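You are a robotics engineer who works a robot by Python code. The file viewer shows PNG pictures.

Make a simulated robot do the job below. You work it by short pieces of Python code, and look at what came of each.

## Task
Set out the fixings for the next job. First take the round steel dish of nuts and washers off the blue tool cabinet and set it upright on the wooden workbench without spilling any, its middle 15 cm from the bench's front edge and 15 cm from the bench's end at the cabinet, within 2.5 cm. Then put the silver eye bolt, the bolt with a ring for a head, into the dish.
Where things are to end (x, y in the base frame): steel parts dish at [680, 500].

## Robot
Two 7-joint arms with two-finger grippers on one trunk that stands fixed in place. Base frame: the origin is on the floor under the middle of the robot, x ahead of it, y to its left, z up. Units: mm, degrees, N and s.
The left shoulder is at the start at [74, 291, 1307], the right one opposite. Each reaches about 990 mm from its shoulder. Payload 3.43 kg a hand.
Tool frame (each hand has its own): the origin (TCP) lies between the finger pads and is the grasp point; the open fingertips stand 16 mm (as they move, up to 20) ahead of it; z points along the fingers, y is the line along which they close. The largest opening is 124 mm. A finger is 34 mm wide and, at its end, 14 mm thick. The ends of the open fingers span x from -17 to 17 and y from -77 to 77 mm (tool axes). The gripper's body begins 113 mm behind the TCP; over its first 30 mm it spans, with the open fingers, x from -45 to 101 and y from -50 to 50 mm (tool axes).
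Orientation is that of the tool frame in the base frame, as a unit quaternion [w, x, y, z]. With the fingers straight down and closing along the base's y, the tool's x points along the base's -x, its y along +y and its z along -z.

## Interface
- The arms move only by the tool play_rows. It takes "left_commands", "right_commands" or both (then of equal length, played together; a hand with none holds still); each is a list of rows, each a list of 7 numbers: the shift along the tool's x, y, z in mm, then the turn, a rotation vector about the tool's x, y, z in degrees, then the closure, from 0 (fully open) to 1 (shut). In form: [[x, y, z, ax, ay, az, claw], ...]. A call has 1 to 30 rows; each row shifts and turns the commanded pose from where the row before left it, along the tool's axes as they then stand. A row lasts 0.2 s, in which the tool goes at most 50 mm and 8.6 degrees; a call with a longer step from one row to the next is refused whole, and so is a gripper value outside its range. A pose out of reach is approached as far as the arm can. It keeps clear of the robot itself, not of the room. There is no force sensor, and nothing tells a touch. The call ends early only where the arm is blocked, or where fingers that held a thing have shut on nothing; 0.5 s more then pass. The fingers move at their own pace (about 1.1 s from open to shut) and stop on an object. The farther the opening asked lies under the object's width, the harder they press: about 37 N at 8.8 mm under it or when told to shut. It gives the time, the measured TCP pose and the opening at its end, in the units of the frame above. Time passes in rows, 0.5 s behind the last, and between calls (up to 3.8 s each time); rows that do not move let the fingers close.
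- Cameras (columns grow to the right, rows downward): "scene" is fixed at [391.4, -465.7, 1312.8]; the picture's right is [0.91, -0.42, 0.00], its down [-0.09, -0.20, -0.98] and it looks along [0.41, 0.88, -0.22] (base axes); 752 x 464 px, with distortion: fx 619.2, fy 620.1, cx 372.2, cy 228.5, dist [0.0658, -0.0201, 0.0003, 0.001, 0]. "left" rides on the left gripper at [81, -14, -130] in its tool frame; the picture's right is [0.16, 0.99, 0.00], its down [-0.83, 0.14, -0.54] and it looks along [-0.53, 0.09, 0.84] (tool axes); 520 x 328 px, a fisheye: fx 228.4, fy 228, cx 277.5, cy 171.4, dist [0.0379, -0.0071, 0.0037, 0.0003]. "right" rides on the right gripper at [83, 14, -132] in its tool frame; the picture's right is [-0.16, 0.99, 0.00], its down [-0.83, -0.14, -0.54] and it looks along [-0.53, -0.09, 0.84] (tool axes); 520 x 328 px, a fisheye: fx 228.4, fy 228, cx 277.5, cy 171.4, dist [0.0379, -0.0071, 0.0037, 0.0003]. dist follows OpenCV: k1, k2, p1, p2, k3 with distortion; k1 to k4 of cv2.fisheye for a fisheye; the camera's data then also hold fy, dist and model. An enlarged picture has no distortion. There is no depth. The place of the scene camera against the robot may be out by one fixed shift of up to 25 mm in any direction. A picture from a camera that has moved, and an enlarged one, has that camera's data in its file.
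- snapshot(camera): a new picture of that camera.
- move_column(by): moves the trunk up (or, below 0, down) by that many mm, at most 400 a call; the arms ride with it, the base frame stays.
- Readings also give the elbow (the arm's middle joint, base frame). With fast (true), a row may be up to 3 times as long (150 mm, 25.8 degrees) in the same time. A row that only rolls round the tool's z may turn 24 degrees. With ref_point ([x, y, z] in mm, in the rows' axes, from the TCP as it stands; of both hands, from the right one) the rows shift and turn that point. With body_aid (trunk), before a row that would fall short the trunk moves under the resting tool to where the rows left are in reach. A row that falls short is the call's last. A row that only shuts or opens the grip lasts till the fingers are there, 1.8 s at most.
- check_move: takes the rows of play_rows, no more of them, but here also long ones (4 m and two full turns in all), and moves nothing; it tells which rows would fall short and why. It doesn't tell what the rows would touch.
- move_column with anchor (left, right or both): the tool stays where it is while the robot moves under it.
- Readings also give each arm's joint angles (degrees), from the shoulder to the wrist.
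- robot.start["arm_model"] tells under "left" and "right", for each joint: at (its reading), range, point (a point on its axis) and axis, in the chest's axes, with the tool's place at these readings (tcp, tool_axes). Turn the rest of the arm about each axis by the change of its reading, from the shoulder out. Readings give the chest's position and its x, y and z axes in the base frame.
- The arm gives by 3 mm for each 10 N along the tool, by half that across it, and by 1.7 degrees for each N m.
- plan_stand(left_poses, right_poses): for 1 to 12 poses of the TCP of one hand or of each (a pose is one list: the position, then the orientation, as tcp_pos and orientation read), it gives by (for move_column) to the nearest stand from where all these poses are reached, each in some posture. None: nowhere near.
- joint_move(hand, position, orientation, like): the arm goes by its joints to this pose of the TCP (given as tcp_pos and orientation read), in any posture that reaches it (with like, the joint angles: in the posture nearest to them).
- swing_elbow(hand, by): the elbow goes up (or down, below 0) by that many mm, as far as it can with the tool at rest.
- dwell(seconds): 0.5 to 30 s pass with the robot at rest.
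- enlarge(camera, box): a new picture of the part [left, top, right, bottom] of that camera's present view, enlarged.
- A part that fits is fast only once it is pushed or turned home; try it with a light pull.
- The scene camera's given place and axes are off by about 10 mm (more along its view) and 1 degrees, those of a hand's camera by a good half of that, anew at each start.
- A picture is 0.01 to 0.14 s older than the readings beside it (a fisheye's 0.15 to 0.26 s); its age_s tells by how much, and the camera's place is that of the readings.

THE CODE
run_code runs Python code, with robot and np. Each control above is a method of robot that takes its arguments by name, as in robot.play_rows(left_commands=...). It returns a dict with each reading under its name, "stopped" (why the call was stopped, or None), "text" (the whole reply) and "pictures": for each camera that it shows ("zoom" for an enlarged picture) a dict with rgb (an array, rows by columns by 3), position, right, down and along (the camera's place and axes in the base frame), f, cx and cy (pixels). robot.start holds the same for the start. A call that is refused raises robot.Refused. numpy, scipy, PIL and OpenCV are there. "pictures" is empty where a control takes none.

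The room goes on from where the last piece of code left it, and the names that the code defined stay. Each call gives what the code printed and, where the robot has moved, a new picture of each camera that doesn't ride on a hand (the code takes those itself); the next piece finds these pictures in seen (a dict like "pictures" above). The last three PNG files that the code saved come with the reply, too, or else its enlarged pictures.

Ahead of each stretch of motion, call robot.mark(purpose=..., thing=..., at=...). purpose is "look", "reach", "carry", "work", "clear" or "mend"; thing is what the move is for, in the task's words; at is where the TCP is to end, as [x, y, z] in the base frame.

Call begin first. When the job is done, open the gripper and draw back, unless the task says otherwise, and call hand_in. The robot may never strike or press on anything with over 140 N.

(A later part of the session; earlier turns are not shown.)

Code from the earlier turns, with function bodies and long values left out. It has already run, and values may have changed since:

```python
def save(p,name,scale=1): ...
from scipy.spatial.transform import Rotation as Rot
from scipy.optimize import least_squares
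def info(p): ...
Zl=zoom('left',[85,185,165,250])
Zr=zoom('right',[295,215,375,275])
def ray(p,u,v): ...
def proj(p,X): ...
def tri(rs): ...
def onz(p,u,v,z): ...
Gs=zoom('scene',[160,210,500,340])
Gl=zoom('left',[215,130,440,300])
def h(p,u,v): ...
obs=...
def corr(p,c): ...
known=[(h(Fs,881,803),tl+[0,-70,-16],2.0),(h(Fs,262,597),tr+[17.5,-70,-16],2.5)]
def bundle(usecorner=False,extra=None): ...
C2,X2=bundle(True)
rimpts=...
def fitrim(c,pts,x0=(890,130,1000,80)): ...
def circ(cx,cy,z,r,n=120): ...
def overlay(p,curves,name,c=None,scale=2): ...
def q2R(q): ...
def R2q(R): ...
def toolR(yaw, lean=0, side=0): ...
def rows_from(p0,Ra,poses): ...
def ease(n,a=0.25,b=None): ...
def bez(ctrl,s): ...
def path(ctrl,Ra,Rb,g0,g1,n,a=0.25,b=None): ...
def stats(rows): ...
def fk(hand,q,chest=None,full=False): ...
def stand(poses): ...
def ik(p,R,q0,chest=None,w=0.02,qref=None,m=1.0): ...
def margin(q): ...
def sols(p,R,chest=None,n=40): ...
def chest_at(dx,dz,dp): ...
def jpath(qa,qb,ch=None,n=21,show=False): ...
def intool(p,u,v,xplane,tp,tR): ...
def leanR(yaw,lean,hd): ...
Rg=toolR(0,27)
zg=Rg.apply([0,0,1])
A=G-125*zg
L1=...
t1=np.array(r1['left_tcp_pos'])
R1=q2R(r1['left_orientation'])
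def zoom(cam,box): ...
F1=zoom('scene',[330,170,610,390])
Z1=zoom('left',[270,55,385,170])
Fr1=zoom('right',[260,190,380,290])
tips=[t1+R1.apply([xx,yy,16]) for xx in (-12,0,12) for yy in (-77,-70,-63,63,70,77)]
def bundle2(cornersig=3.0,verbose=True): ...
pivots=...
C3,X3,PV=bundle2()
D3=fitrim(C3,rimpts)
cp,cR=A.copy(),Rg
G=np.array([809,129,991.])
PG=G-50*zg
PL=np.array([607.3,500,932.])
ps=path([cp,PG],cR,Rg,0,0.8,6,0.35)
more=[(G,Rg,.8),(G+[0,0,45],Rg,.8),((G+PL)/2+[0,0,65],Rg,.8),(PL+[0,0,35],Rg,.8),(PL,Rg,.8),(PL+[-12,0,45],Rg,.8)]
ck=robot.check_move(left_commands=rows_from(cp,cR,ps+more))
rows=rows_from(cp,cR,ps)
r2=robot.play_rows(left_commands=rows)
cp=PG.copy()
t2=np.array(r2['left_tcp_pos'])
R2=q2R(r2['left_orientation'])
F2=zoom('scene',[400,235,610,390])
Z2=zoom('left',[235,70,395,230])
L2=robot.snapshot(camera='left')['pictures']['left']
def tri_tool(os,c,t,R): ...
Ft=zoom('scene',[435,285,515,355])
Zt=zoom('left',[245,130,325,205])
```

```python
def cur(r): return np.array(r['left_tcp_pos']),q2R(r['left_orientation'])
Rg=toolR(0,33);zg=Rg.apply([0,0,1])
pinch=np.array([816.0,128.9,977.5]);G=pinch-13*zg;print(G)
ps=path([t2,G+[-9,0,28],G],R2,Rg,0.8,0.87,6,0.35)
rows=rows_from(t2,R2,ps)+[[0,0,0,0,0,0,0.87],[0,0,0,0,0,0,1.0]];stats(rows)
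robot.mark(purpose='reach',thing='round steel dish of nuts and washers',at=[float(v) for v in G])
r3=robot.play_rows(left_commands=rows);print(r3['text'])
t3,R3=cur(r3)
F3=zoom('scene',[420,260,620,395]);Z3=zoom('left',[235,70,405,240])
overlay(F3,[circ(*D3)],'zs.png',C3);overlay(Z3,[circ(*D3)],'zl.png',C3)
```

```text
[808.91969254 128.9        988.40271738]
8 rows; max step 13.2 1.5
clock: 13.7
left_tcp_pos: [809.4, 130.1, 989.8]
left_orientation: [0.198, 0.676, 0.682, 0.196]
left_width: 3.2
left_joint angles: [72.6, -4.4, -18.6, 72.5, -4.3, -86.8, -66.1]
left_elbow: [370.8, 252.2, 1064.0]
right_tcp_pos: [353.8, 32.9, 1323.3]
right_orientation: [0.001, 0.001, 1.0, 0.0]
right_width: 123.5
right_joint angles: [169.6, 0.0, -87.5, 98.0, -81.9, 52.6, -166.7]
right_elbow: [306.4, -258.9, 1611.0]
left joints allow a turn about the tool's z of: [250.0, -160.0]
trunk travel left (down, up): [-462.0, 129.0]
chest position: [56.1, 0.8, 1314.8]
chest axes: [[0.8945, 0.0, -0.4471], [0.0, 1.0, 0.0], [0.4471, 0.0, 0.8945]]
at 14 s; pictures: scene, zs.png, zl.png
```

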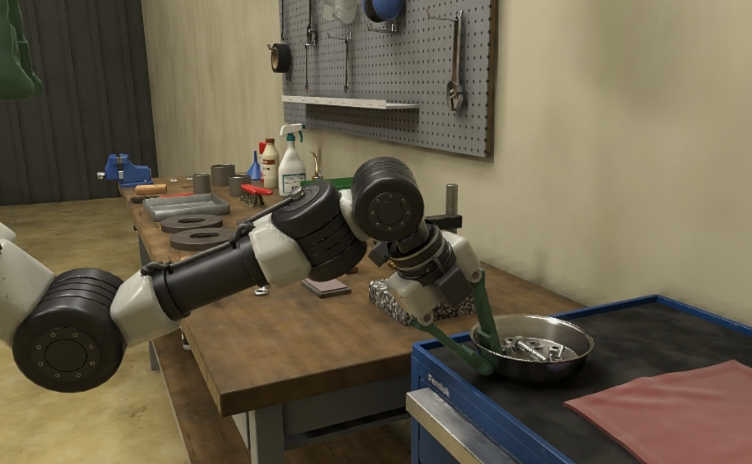

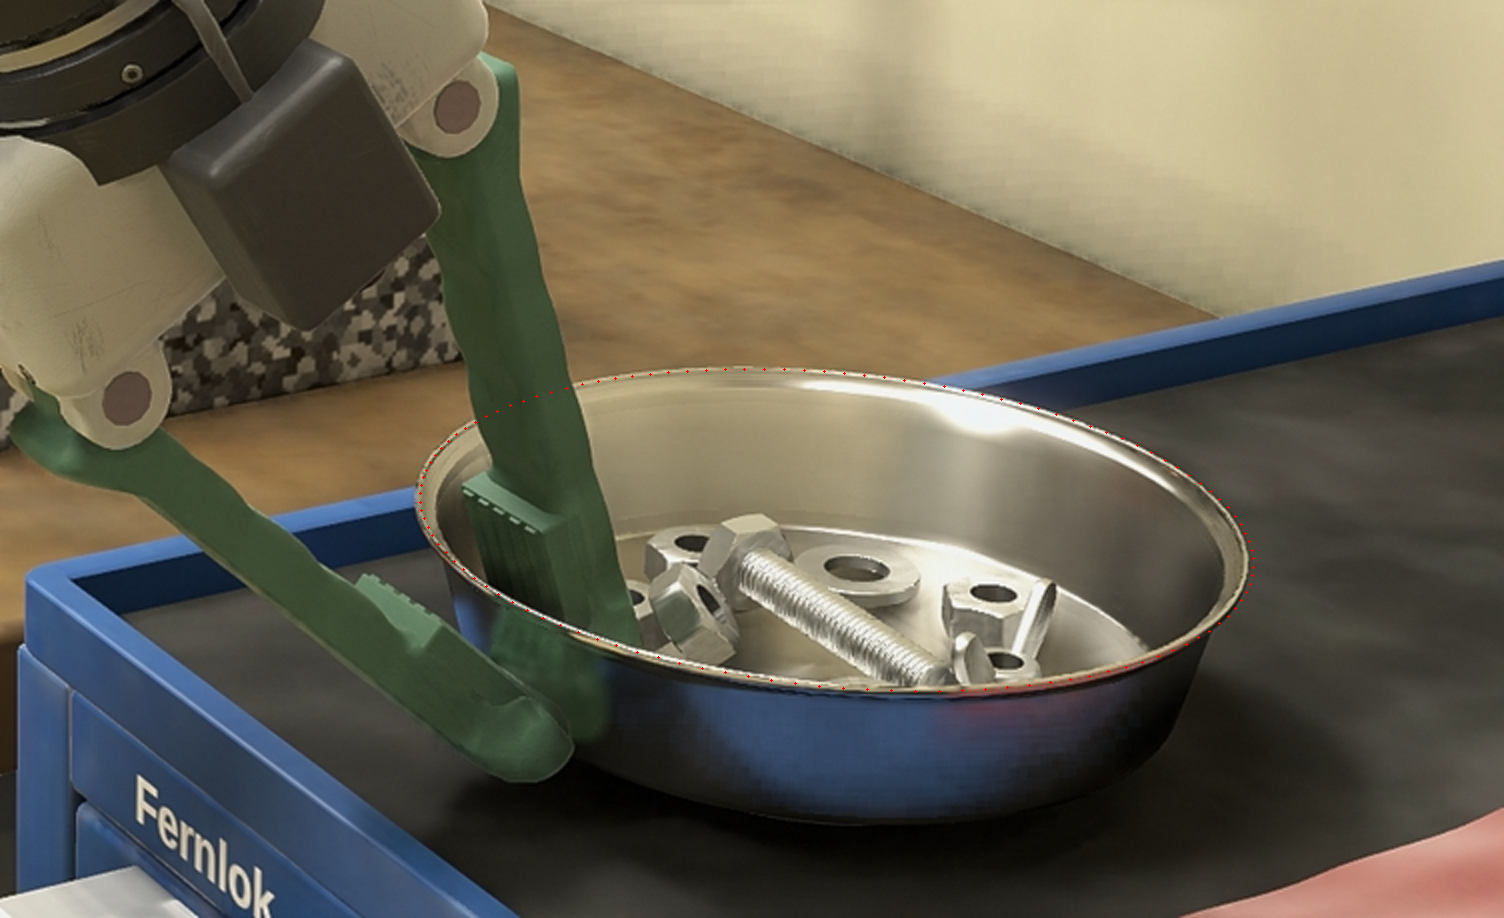

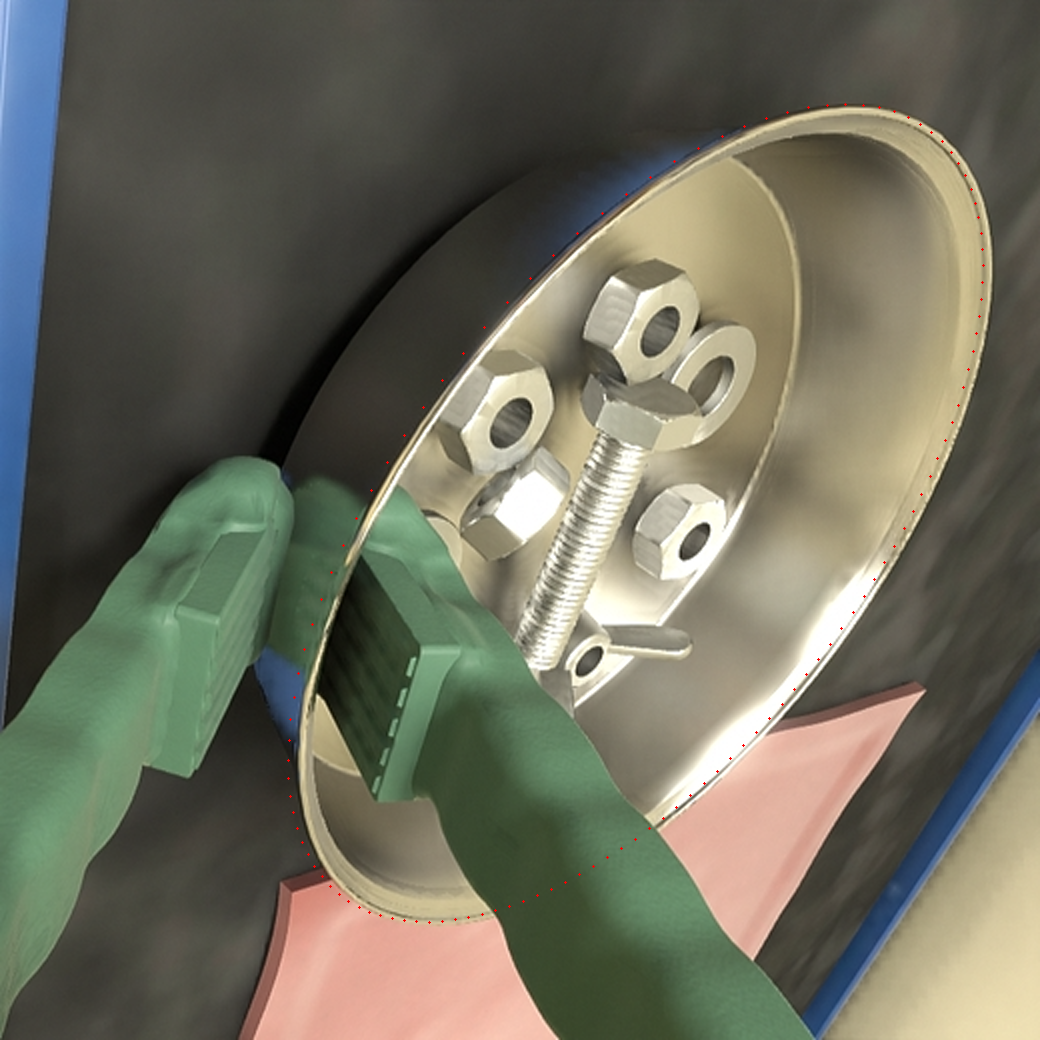

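```python
robot.mark(purpose='carry',thing='round steel dish of nuts and washers',at=[607.7,500.0,930.0])
cp,cR=G.copy(),Rg
Up=G+[-4,6,42];Ru=toolR(0,35.5)
ps=path([cp,cp+[0,0,28],Up],cR,Ru,1,1,6,0.4)
rows=rows_from(cp,cR,ps);stats(rows)
r4=robot.play_rows(left_commands=rows);print(r4['text']);cp,cR=Up,Ru
t4,R4=cur(r4)
F4=zoom('scene',[420,240,630,390]);Z4=zoom('left',[235,70,405,240])
pred=circ(D3[0]+t4[0]-t3[0],D3[1]+t4[1]-t3[1],D3[2]+t4[2]-t3[2],D3[3])
overlay(F4,[pred],'zs.png',C3);overlay(Z4,[pred],'zl.png',C3)
```

```text
6 rows; max step 11.7 0.7
clock: 15.2
left_tcp_pos: [804.5, 138.8, 1031.5]
left_orientation: [0.213, 0.672, 0.676, 0.213]
left_width: 3.6
left_joint angles: [72.9, -3.6, -18.1, 78.4, -5.2, -90.2, -66.1]
left_elbow: [375.8, 258.1, 1064.4]
right_tcp_pos: [353.9, 32.2, 1324.0]
right_orientation: [0.0, 0.001, 1.0, 0.0]
right_width: 123.5
right_joint angles: [169.6, 0.0, -87.5, 98.0, -81.9, 52.6, -166.7]
right_elbow: [306.4, -258.9, 1611.0]
left joints allow a turn about the tool's z of: [250.0, -190.0]
trunk travel left (down, up): [-462.0, 129.0]
chest position: [57.8, 0.7, 1315.5]
chest axes: [[0.8943, -0.0001, -0.4474], [0.0001, 1.0, 0.0], [0.4474, 0.0, 0.8943]]
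at 15 s; pictures: scene, zs.png, zl.png
```

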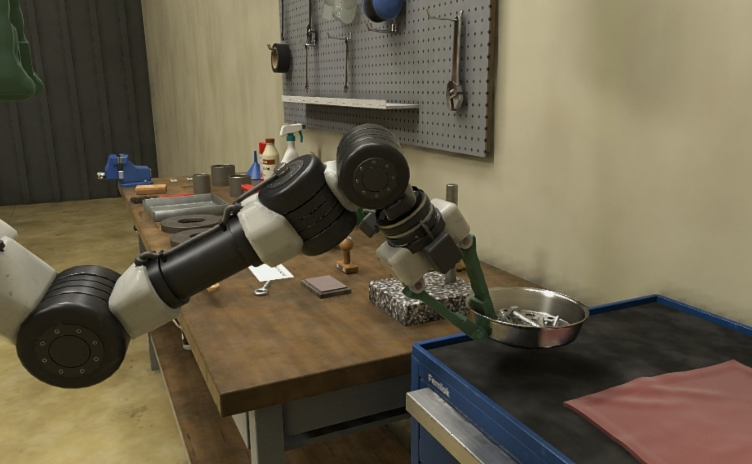

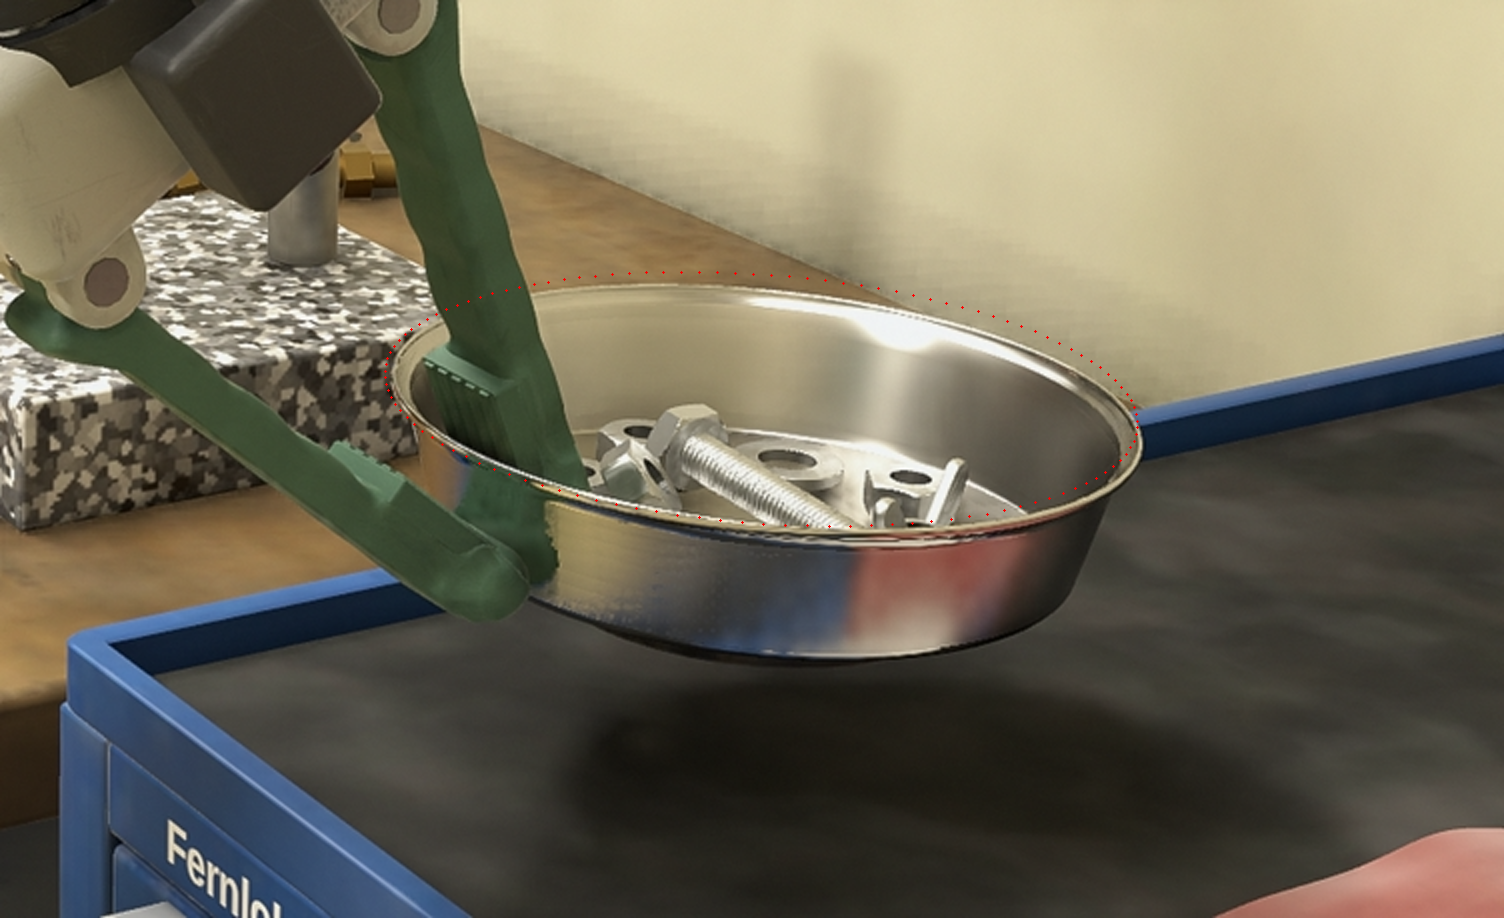

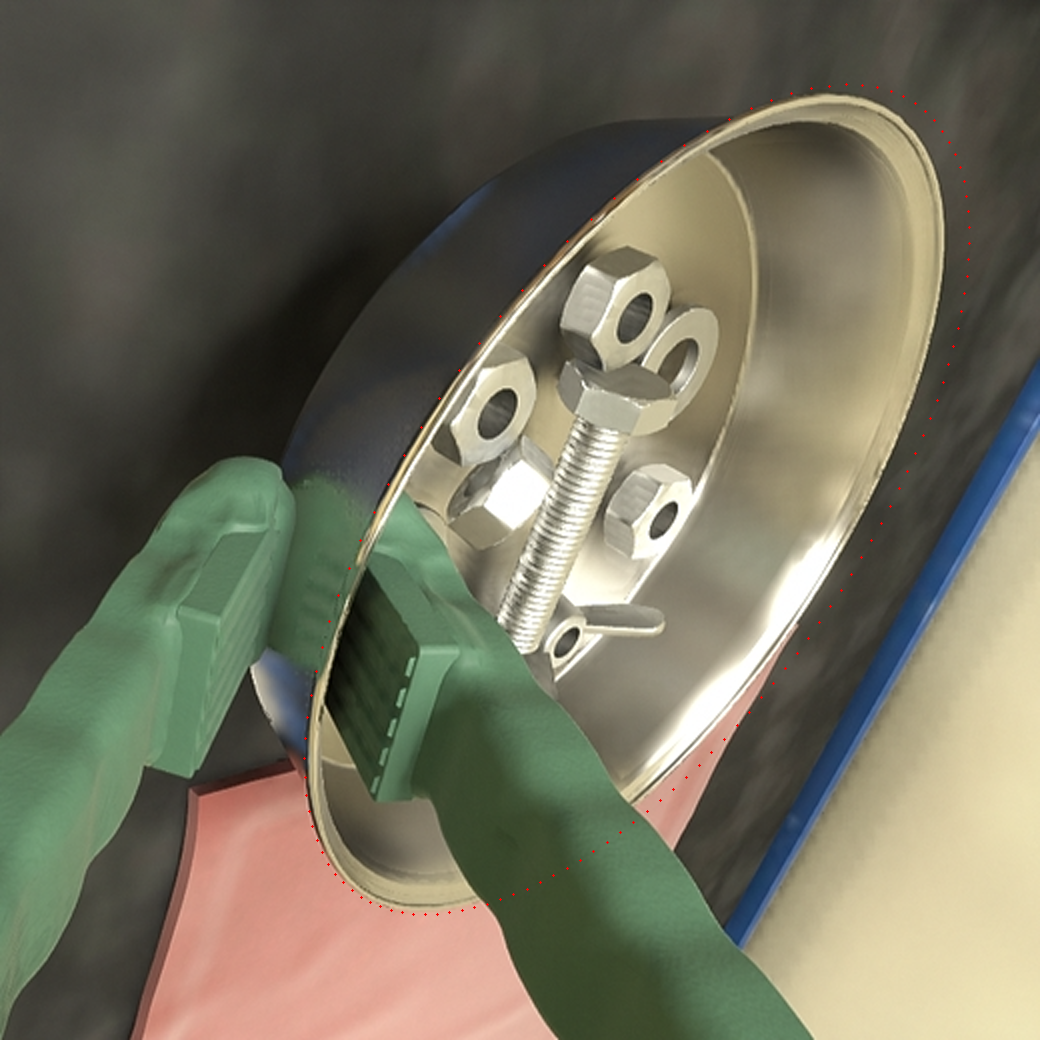

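```python
Rp=toolR(0,37.5);zp=Rp.apply([0,0,1])
off=t4-cp;print(off)
PL=np.array([680-65.5,500,921.])-13*zp
H=PL+[0,0,14]-off
ps=path([cp,[700,330,1040],H+[0,0,85],H],cR,Rp,1,1,16,0.35)
rows=rows_from(cp,cR,ps);stats(rows)
ck=robot.check_move(left_commands=rows_from(cp,cR,ps+[(H-[0,0,18],Rp,1)]));print(ck['text'])
if 'every row' in ck['text']:
    r5=robot.play_rows(left_commands=rows);print(r5['text']);cp,cR=H,Rp
    t5,R5=cur(r5)
    F5=zoom('scene',[190,240,370,400]);Fr5=zoom('right',[380,110,500,230]);L5=robot.snapshot(camera='left')['pictures']['left'];L5['cam']='left'
    pn=t5+13*R5.apply([0,0,1]);pred=circ(pn[0]+65.5,pn[1]-1,pn[2]+18.9,D3[3])
    overlay(F5,[pred],'zs.png',C3);overlay(Fr5,[pred],'zr.png',C3);overlay(L5,[pred,[X3['bc']]],'zl.png',C3)
```

```text
[-0.41969254  3.9         1.09728262]
16 rows; max step 42.9 0.2
every row is in reach
clock: 20.4
left_tcp_pos: [603.8, 497.0, 945.5]
left_orientation: [0.224, 0.668, 0.674, 0.224]
left_width: 3.6
left_joint angles: [48.9, -3.1, 30.5, 112.0, 32.1, -99.0, -151.5]
left_elbow: [249.2, 283.7, 962.1]
right_tcp_pos: [353.7, 32.5, 1324.0]
right_orientation: [0.0, 0.001, 1.0, 0.0]
right_width: 123.5
right_joint angles: [169.6, 0.0, -87.5, 98.1, -81.9, 52.5, -166.7]
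right_elbow: [306.4, -258.9, 1611.0]
left joints allow a turn about the tool's z of: [0.0, -340.0]
trunk travel left (down, up): [-462.0, 129.0]
chest position: [57.6, 1.0, 1315.7]
chest axes: [[0.8945, -0.0001, -0.4472], [0.0, 1.0, -0.0002], [0.4472, 0.0002, 0.8945]]
at 20 s; pictures: scene, zs.png, zr.png, zl.png
```

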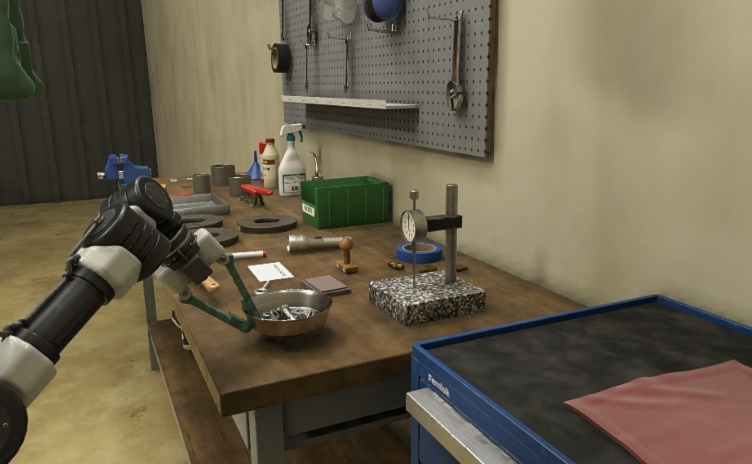

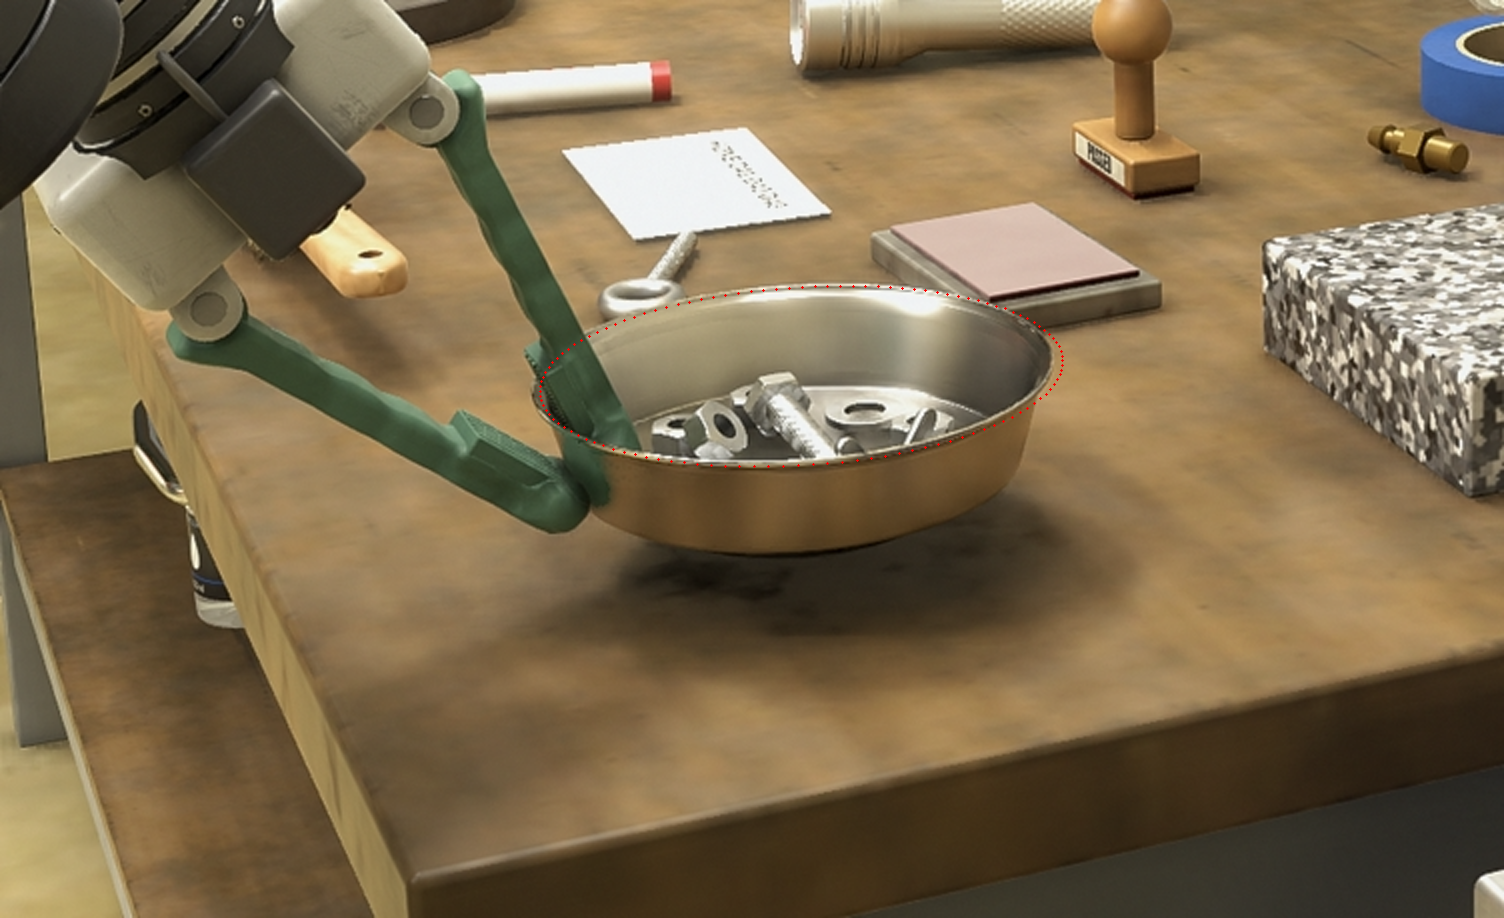

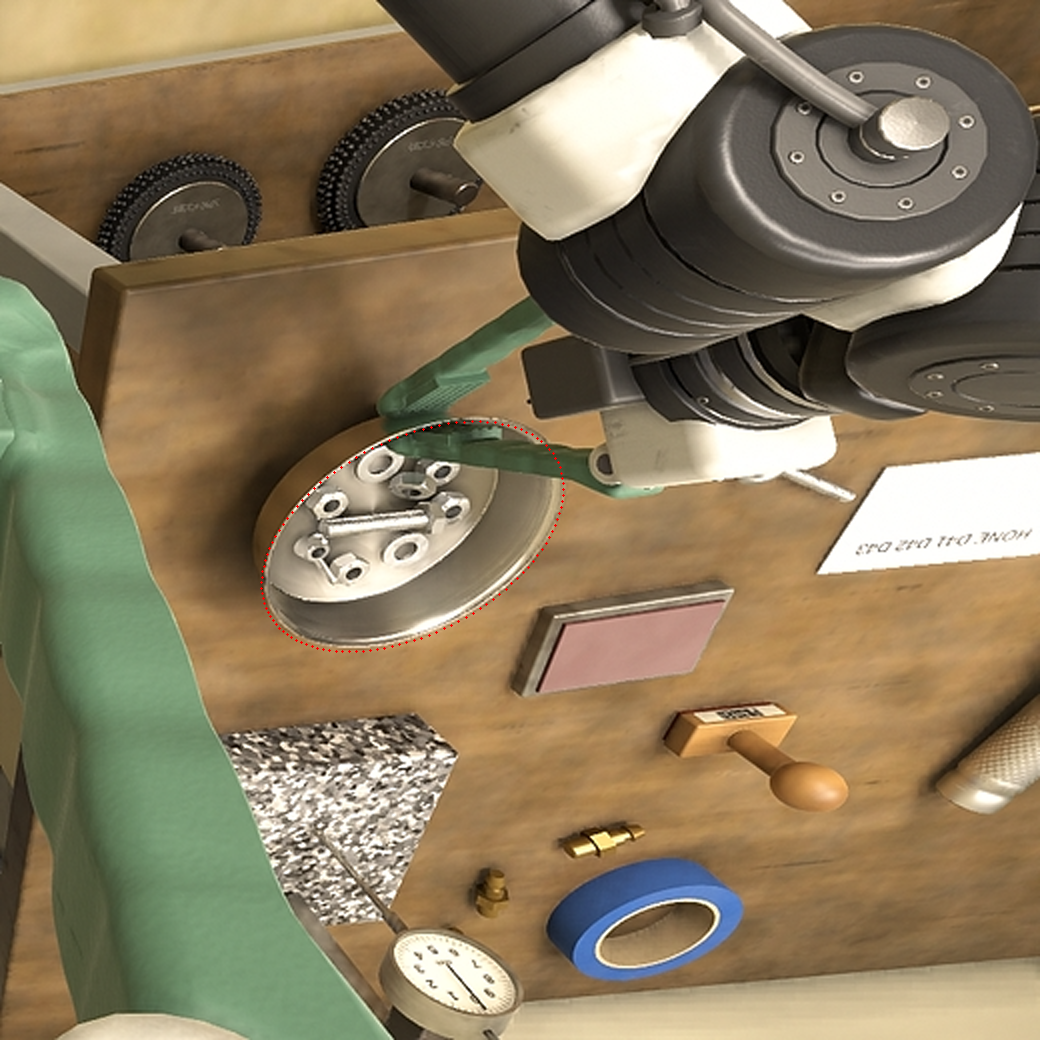

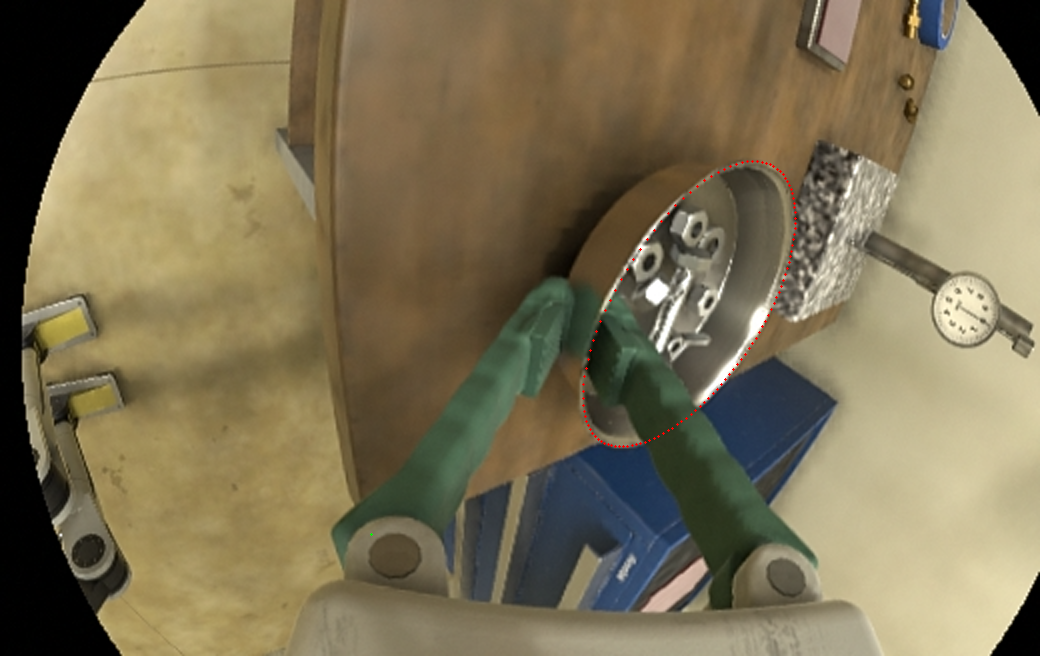

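```python
S_=lambda *a:np.array(a)
pivots+=[(h(F5,207,312),t5,R5,S_(-1,-1,1)),(h(F5,425,111),t5,R5,S_(-1,1,1)),(h(Fr5,606,465),t5,R5,S_(-1,1,1)),
(h(F2,220,238),t2,R2,S_(-1,-1,1)),(h(F2,535,14),t2,R2,S_(-1,1,1)),(h(F3,127,399),t3,R3,S_(-1,-1,1)),(h(F3,458,108),t3,R3,S_(-1,1,1))]
for n,uv in {'nA':(513,327),'nB':(657,253),'nC':(712,468),'wb':(424,474),'cl1':(317,790),'cl2':(1011,682)}.items(): obs[n].append(h(Z2,*uv))
obs['ink1']=[h(Gs,708,546),h(Gl,333,410),h(Fr5,549,615),h(L5,810,45)]
obs['ink2']=[h(Gs,845,523),h(Gl,320,470),h(Fr5,524,695),h(L5,842,68)]
obs['gr3']=[h(Gs,924,570),h(Gl,250,466),h(L5,819,141)]
obs['gr1'].append(h(L5,778,313))
obs['dial']=[h(Gs,1096,244),h(Gl,135,663),h(Fr5,449,964),h(L5,964,309)]
C4,X4,PV=bundle2(2.0)
D4=fitrim(C4,rimpts)
def ony(p,u,v,y):
    o,d=ray(p,u,v); return (o+d*(y-o[1])/d[1]).round(1)
print('mat',[ony(corr(F3,C4),u/2,v/2,X4['cabin'][1]) for u,v in ((122,613),(250,586),(415,548),(72,577))])
rim5=[(F5,[(u/2-.25,v/2-.25) for u,v in [(531,394),(620,318),(720,294),(840,285),(960,297),(1030,325),(1052,360),(1020,408),(920,447),(770,466),(650,459),(570,434)]]),
(Fr5,[(u/2-.25,v/2-.25) for u,v in [(264,580),(290,513),(350,458),(480,417),(562,490),(520,565),(440,622),(345,648),(290,632)]])]
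D5=fitrim(C4,rim5,(680,500,950,75))
F5b=zoom('scene',[245,280,345,350])
overlay(F5b,[circ(*D5),circ(D5[0],D5[1],D5[2]-30,64),circ(D5[0],D5[1],D5[2]-40,42)],'zs.png',C4)
```

```text
cost 57.790743628960044
[[ -7.46  -4.47   8.52  -0.71  -0.     0.78]
 [ -7.79   0.72 -15.89  -0.13   0.15  -0.04]
 [ -3.77   3.91  -1.81   0.18   0.36  -0.52]] [  13.8   38.  -104.3]
ring [690.1 730.5 904.4] [0.7, 0.7, 0.1]
tip [724.9 793.  904.4] [0.8, 0.8, 1.5]
cNR [785.4 805.5 901.3] [0.4, 0.5, 0.3]
cFL [713.2 935.3 901.2] [0.7, 1.1, 0.6]
cFR [790.  932.6 901.4] [0.1, 0.1]
cNL [709.  807.7 901.3] [0.1, 0.1]
bhole [594.6 714.9 940.8] [0.1, 0.3, 0.3]
ball [908.  798.8 962.6] [0.4, 0.4, 0.5]
bc [529.8 351.9 899.7] [0.6, 0.7, 0.8]
bcl [529.7 351.6 863.6] [0.4, 0.3, 0.5]
cl1 [848.5  34.1 963.4] [0.9, 0.5, 1.2, 1.2, 1.3]
cl2 [1116.2   25.   965. ] [0.5, 0.3, 0.4, 0.5, 0.7]
cl3 [ 846.2 -230.8  963.5] [0.9, 0.3, 0.9]
cl4 [1113.9 -239.6  963.7] [0.4, 0.9, 1.2]
cabin [775.8 230.7 969.3] [0.4, 0.5, 0.6]
cabback [1222.   231.3  957.7] [0.8, 0.8]
handle [734.4 190.  925.8] [1.4, 0.9, 0.7, 0.3]
nA [852.2 151.9 981.4] [0.1, 0.5, 0.9, 0.8, 0.3]
nB [879.6 165.4 981.7] [0.3, 0.3, 1.1, 0.7, 0.8]
wa [908.1 151.2 975.9] [0.4, 0.7, 0.6, 0.4]
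nC [915.5 121.1 981.2] [0.4, 0.3, 0.4, 0.6, 0.7]
bin [ 993.5 1211.3  901. ] [0.6, 0.6]
gr1 [869.9 444.9 901.2] [7.9, 5.6, 11.2]
gr2 [1037.1  443.4  939.3] [0.5, 0.5]
nD [863.7  96.8 982. ] [0.3, 0.1, 0.4]
wb [845.3 121.4 975.9] [0.4, 0.1, 0.5, 0.7]
ink1 [788.5 646.6 908.4] [0.8, 0.8, 1.7, 1.3]
ink2 [855.4 650.8 908.1] [0.6, 0.9, 1.1, 0.5]
gr3 [867.7 592.  901.5] [0.8, 1.0, 0.5]
dial [ 915.   518.4 1058.4] [1.2, 2.4, 2.6, 1.0]
[ 880.3  129.  1000.6   75.2] 0.64
mat [array([788.2, 230.7, 958.7]), array([818.3, 230.7, 958.5]), array([858.3, 230.7, 959. ]), array([776.7, 230.7, 968.8])]
[674.1 494.9 957.9  74.9] 1.16
at 20 s; pictures: zs.png
```

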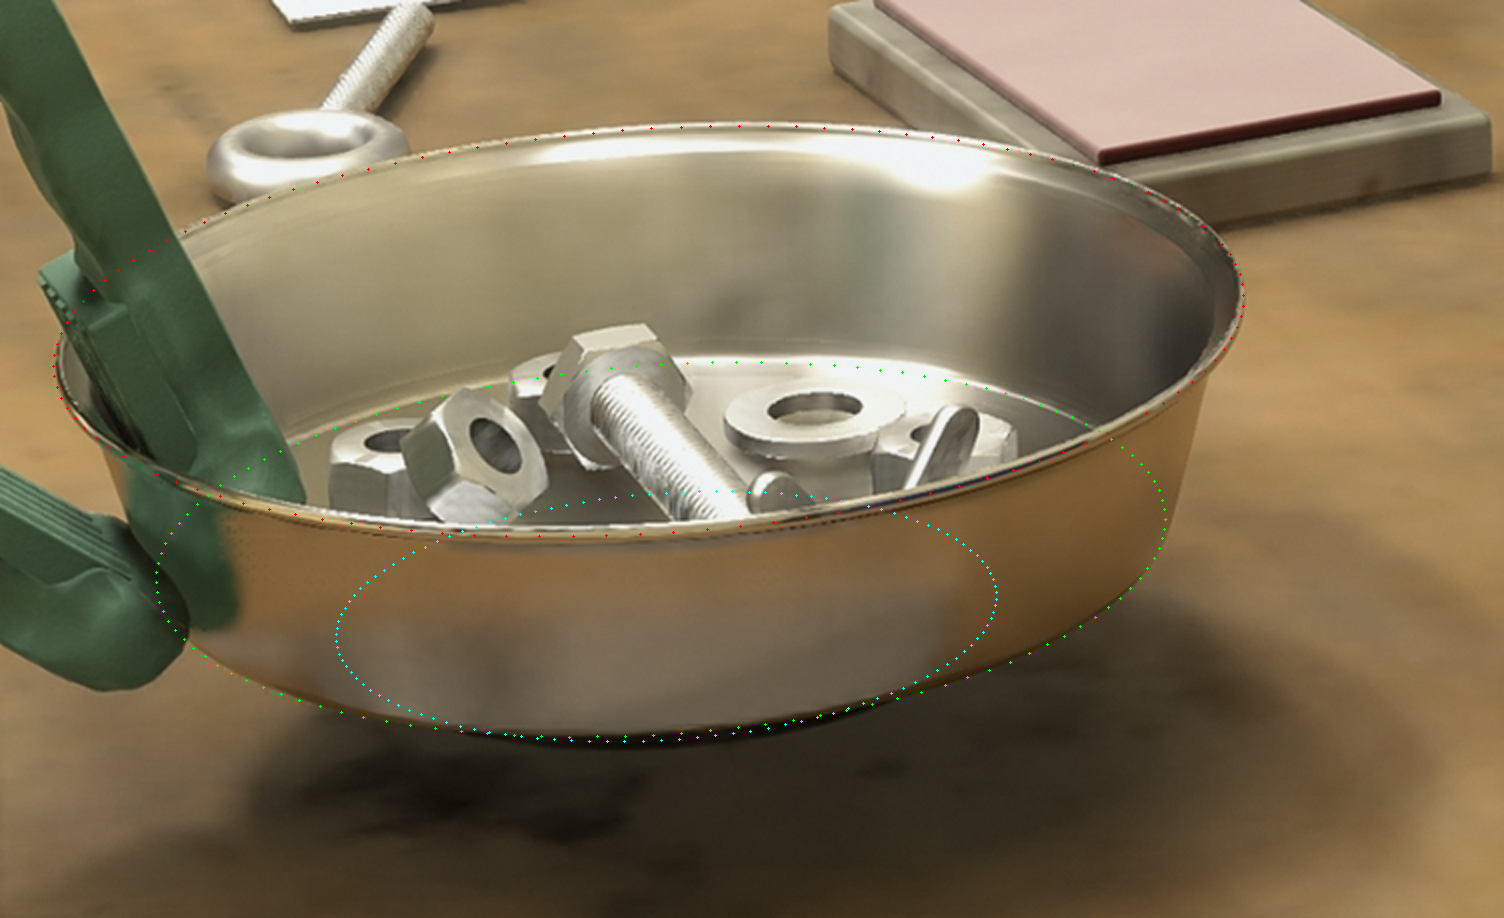

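```python
obs['gr1'].pop()
print('outer finger low point',ony(corr(F5b,C4),105/2,690/2,t5[1]-13))
Dn=cp+[4,5,-17.3]
ps=path([cp,cp+[4,5,-5],Dn+[0,0,6],Dn],cR,toolR(0,37),1,1,5,0.3,0.6)
rows=rows_from(cp,cR,ps);stats(rows)
r6=robot.play_rows(left_commands=rows);print(r6['text']);cp,cR=Dn,toolR(0,37)
t6,R6=cur(r6)
F6=zoom('scene',[235,280,345,355]);Z6=zoom('left',[235,70,405,240])
pr=D5+np.r_[t6-t5,0];print(pr)
overlay(F6,[circ(*pr)],'zs.png',C4);overlay(Z6,[circ(*pr)],'zl.png',C4)
```

```text
outer finger low point [598.9 484.  925.4]
5 rows; max step 6.7 0.2
clock: 21.9
left_tcp_pos: [607.5, 502.3, 928.6]
left_orientation: [0.223, 0.668, 0.674, 0.223]
left_width: 3.6
left_joint angles: [49.4, -3.0, 30.4, 109.1, 39.0, -96.9, -158.6]
left_elbow: [250.2, 286.1, 960.9]
right_tcp_pos: [353.7, 32.5, 1324.0]
right_orientation: [0.0, 0.001, 1.0, 0.0]
right_width: 123.5
right_joint angles: [169.6, 0.0, -87.5, 98.0, -81.9, 52.6, -166.8]
right_elbow: [306.4, -258.9, 1611.0]
left joints allow a turn about the tool's z of: [0.0, -350.0]
trunk travel left (down, up): [-462.0, 129.0]
chest position: [57.7, 1.0, 1315.3]
chest axes: [[0.8942, -0.0001, -0.4476], [0.0, 1.0, -0.0002], [0.4476, 0.0002, 0.8942]]
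[677.80354552 500.21327166 941.00870577  74.88280635]
at 22 s; pictures: scene, zs.png, zl.png
```

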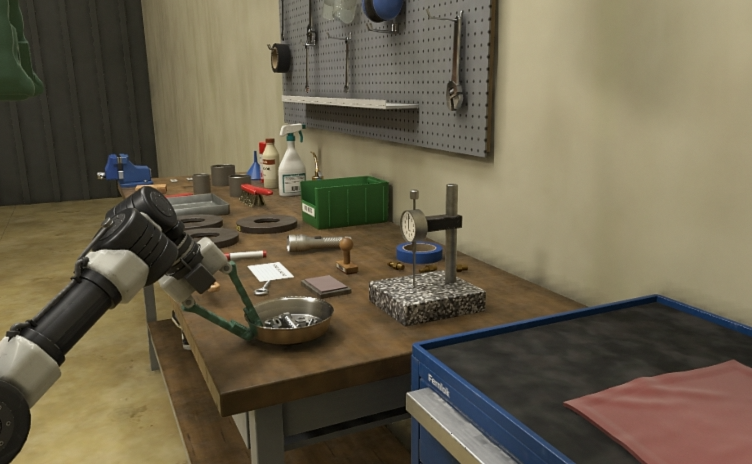

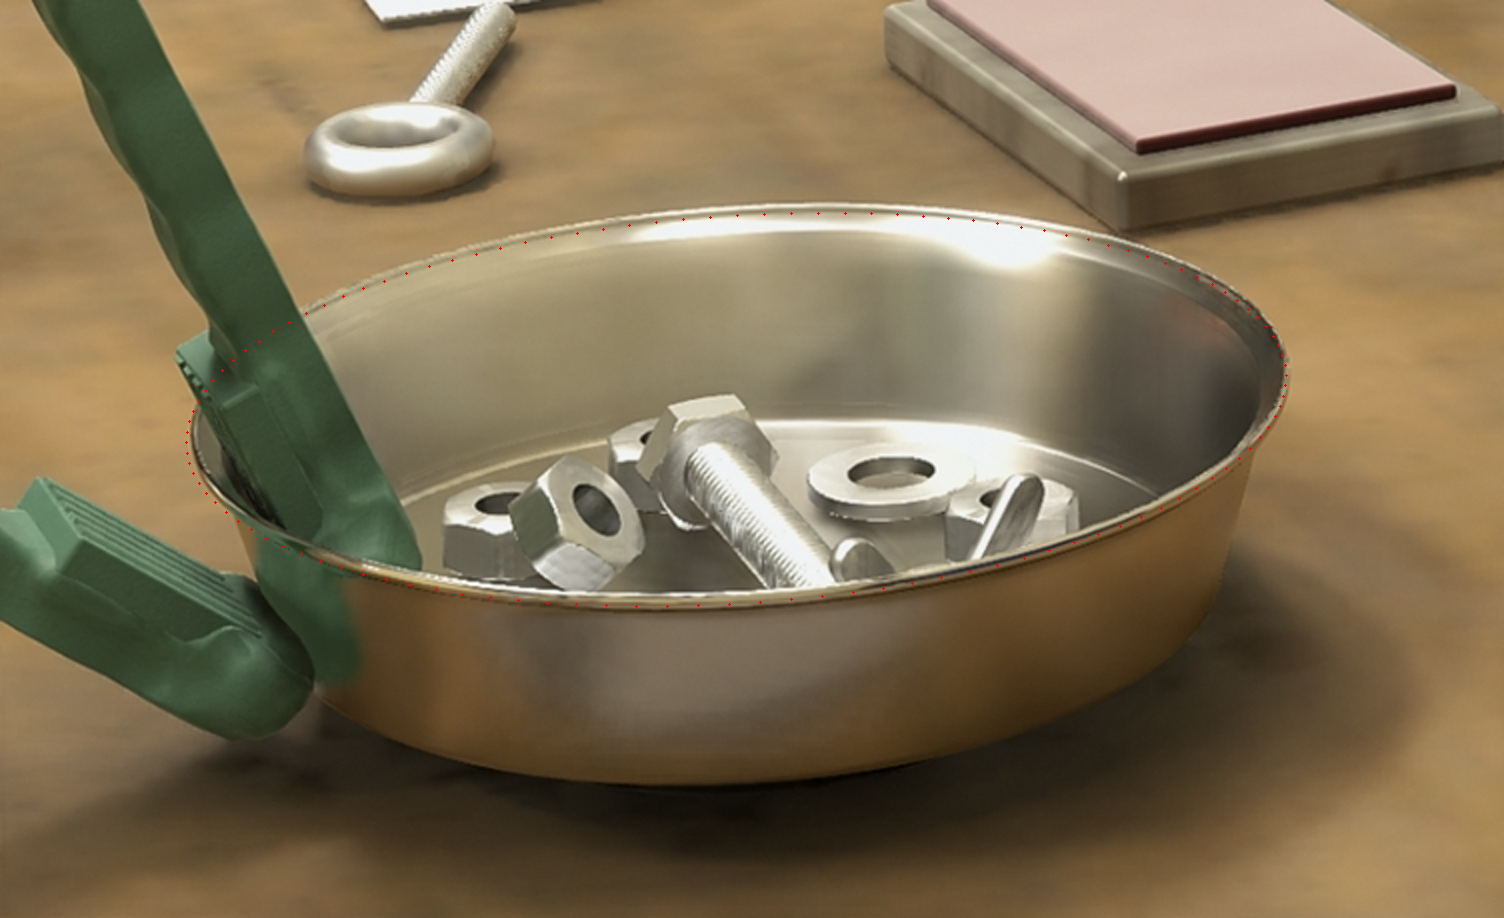

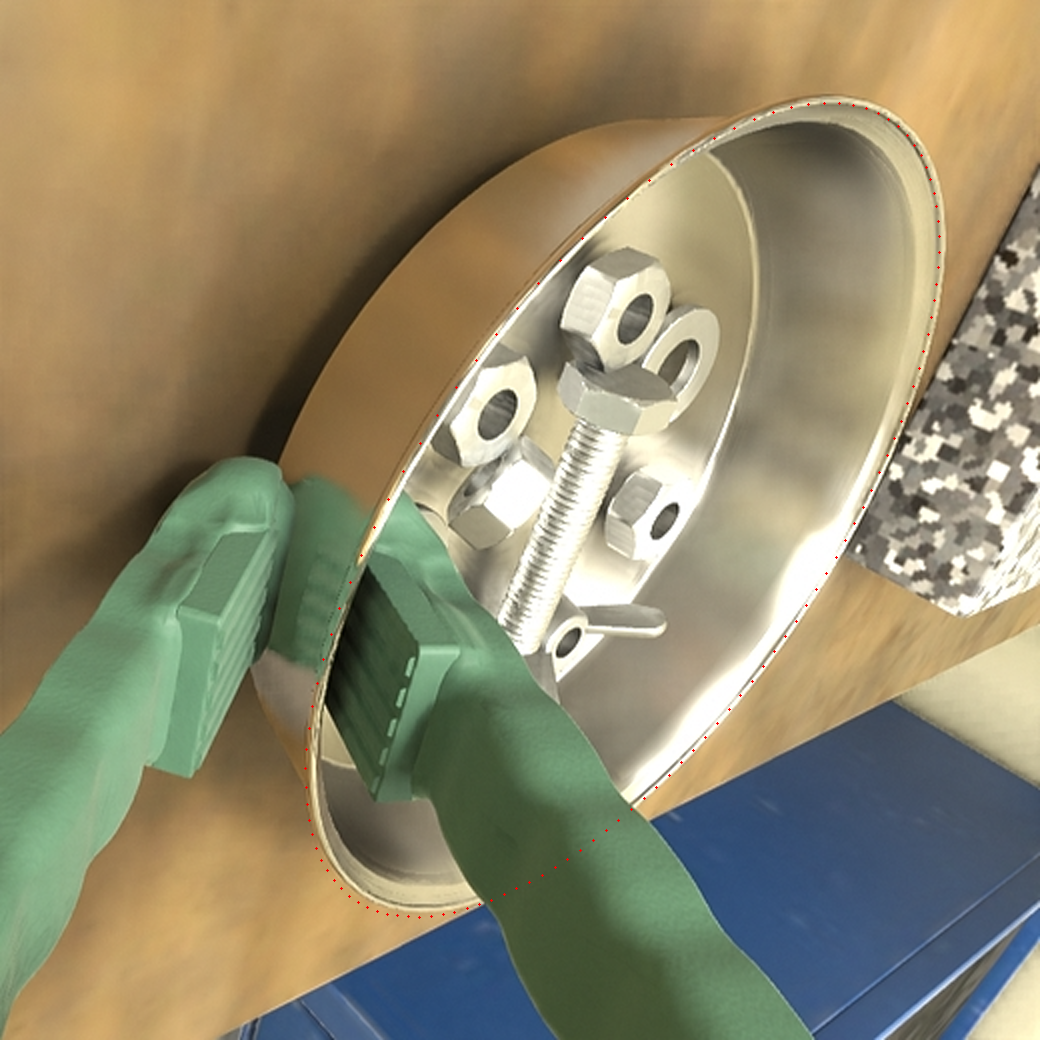

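```python
def chain(segs,n,a=0.3,b=None):
    pts=np.vstack([bez(c,np.linspace(0,1,200)) for c in segs]);L=np.r_[0,np.cumsum(np.linalg.norm(np.diff(pts,axis=0),axis=1))]
    s=ease(n,a,b)*L[-1];return np.stack([np.interp(s,L,pts[:,k]) for k in range(3)],1),s
def slerp(Ra,Rb,f): return Ra*Rot.from_rotvec((Ra.inv()*Rb).as_rotvec()*float(np.clip(f,0,1)))
ring=X4['ring'];tipb=X4['tip'];ax=(tipb-ring)/np.linalg.norm(tipb-ring);hd=np.degrees(np.arctan2(ax[1],ax[0]));print(hd)
Re=leanR(hd-90,13,52);W=np.array([684,738,1065.])
d0=np.array([-np.sin(np.radians(23)),0,np.cos(np.radians(23))]);Q=t6+42*d0
pts,s=chain([[t6,Q],[Q,Q+50*d0,[640,630,1060],W]],14,0.45,0.3)
ps=[(p,slerp(R6,Re,(si-45)/(s[-1]-45)),float(np.interp(si,[0,8,42],[0.88,0.87,0.78]))) for p,si in zip(pts,s)]
rows=rows_from(t6,R6,ps);stats(rows);print(pts.round(0))
print(robot.check_move(left_commands=rows)['text'])
q=np.array(r6['left_joint angles'])
for p,R,g in ps:
    q,e=ik(p,R,q,None,m=3);print(q.round(0),round(e,1))
```

```text
60.82098833865841
14 rows; max step 37.5 5.9
[[ 606.  502.  931.]
 [ 603.  502.  940.]
 [ 597.  502.  953.]
 [ 589.  503.  973.]
 [ 589.  517.  995.]
 [ 598.  542. 1014.]
 [ 611.  574. 1029.]
 [ 626.  606. 1041.]
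 [ 641.  639. 1050.]
 [ 656.  673. 1057.]
 [ 668.  701. 1062.]
 [ 677.  722. 1064.]
 [ 682.  734. 1065.]
 [ 684.  738. 1065.]]
every row is in reach
[  49.   -3.   30.  109.   39.  -97. -158.] 0.0
[  49.   -1.   29.  111.   39.  -99. -156.] 0.0
[  48.    0.   27.  113.   39. -102. -154.] 0.0
[  47.    3.   25.  115.   38. -105. -151.] 0.0
[  49.    9.   23.  114.   36. -111. -148.] 0.0
[  58.    3.   38.  110.    1. -112. -135.] 3.3
[  62.    8.   36.  103.    0. -112. -137.] 12.9
[  65.   14.   33.   94.    0. -112. -140.] 15.5
[  70.   20.   29.   84.   -0. -112. -143.] 11.0
[  76.   25.   25.   74.   -3. -112. -145.] 0.0
[  80.   29.   21.   64.   -5. -109. -146.] 0.0
[  85.   31.   18.   55.   -6. -105. -147.] 0.0
[  88.   33.   15.   50.   -7. -103. -148.] 0.0
[  89.   33.   14.   47.   -7. -102. -148.] 0.0
at 22 s; pictures: scene
```

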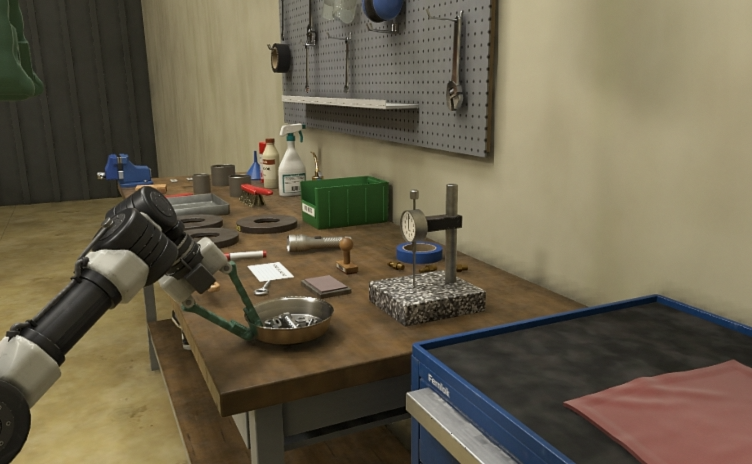

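```python
Q=t6+50*d0;W=np.array([684,738,1060.])
ps1=[(t6,R6,0.88)]+path([t6,Q],R6,R6,0.88,0.8,4,0.4)
pts,s=chain([[Q,[600,560,1010],[650,660,1040],W]],11,0.3,0.3)
fr=s/s[-1];ps2=[(p,slerp(R6,Re,0.35*f+0.65*f*f),0.8-0.02*f) for p,f in zip(pts,fr)]
q=np.array(r6['left_joint angles'])
for p,R,g in ps2:
    q,e=ik(p,R,q,None,m=2);print(q.round(0),round(e,1))
stats(rows_from(Q,R6,ps2))
ck=robot.check_move(left_commands=rows_from(t6,R6,ps1+ps2));print(ck['text'])
if 'every row' in ck['text']:
    robot.mark(purpose='clear',thing='round steel dish of nuts and washers',at=[float(v) for v in Q])
    r7=robot.play_rows(left_commands=rows_from(t6,R6,ps1));print(r7['stopped'],r7['left_tcp_pos'],r7['left_width'])
    if r7['stopped'] is None:
        robot.mark(purpose='reach',thing='silver eye bolt',at=[705.0,759.0,921.0])
        r8=robot.play_rows(left_commands=rows_from(Q,R6,ps2));print(r8['text'])
        t8,R8=cur(r8)
        L8=robot.snapshot(camera='left')['pictures']['left'];L8['cam']='left'
        F8=zoom('scene',[180,150,360,360]);Z8=zoom('left',[235,60,345,170])
        save(L8,'l1.png',2);overlay(F8,[circ(*pr)],'zs.png',C4);overlay(Z8,[[X4[n] for n in ('ring','tip','cNR','cNL')]],'zl.png',C4)
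```

```text
[  48.    4.   26.  115.   37. -106. -150.] 0.0
[  50.    5.   26.  113.   37. -107. -151.] 0.0
[  53.    8.   27.  110.   35. -109. -152.] 0.0
[  57.   13.   27.  104.   33. -111. -154.] 0.0
[  61.   17.   27.   97.   30. -112. -156.] 0.0
[  66.   21.   25.   88.   27. -111. -158.] 0.0
[  71.   25.   23.   79.   23. -110. -160.] 0.0
[  77.   28.   18.   67.   19. -108. -161.] 0.0
[  83.   31.   14.   57.   15. -105. -162.] 0.0
[  87.   33.   10.   50.   12. -103. -163.] 0.0
[  89.   33.    9.   47.   11. -102. -163.] 0.0
11 rows; max step 34.9 7.7
every row is in reach
None [588.8, 502.8, 973.8] 23.9
clock: 26.8
left_tcp_pos: [683.5, 737.2, 1057.6]
left_orientation: [-0.043, 0.858, 0.501, 0.103]
left_width: 26.9
left_joint angles: [88.5, 33.2, 11.8, 47.1, 0.8, -101.6, -154.6]
left_elbow: [369.4, 507.0, 1185.5]
right_tcp_pos: [352.6, 31.7, 1323.3]
right_orientation: [0.001, 0.001, 1.0, 0.0]
right_width: 123.5
right_joint angles: [169.6, 0.0, -87.5, 98.0, -81.9, 52.6, -166.8]
right_elbow: [306.4, -258.9, 1611.0]
left joints allow a turn about the tool's z of: [70.0, -360.0]
trunk travel left (down, up): [-462.0, 129.0]
chest position: [57.3, 0.7, 1315.4]
chest axes: [[0.8944, 0.0, -0.4473], [0.0, 1.0, 0.0], [0.4473, 0.0, 0.8944]]
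at 27 s; pictures: scene, l1.png, zs.png, zl.png
```

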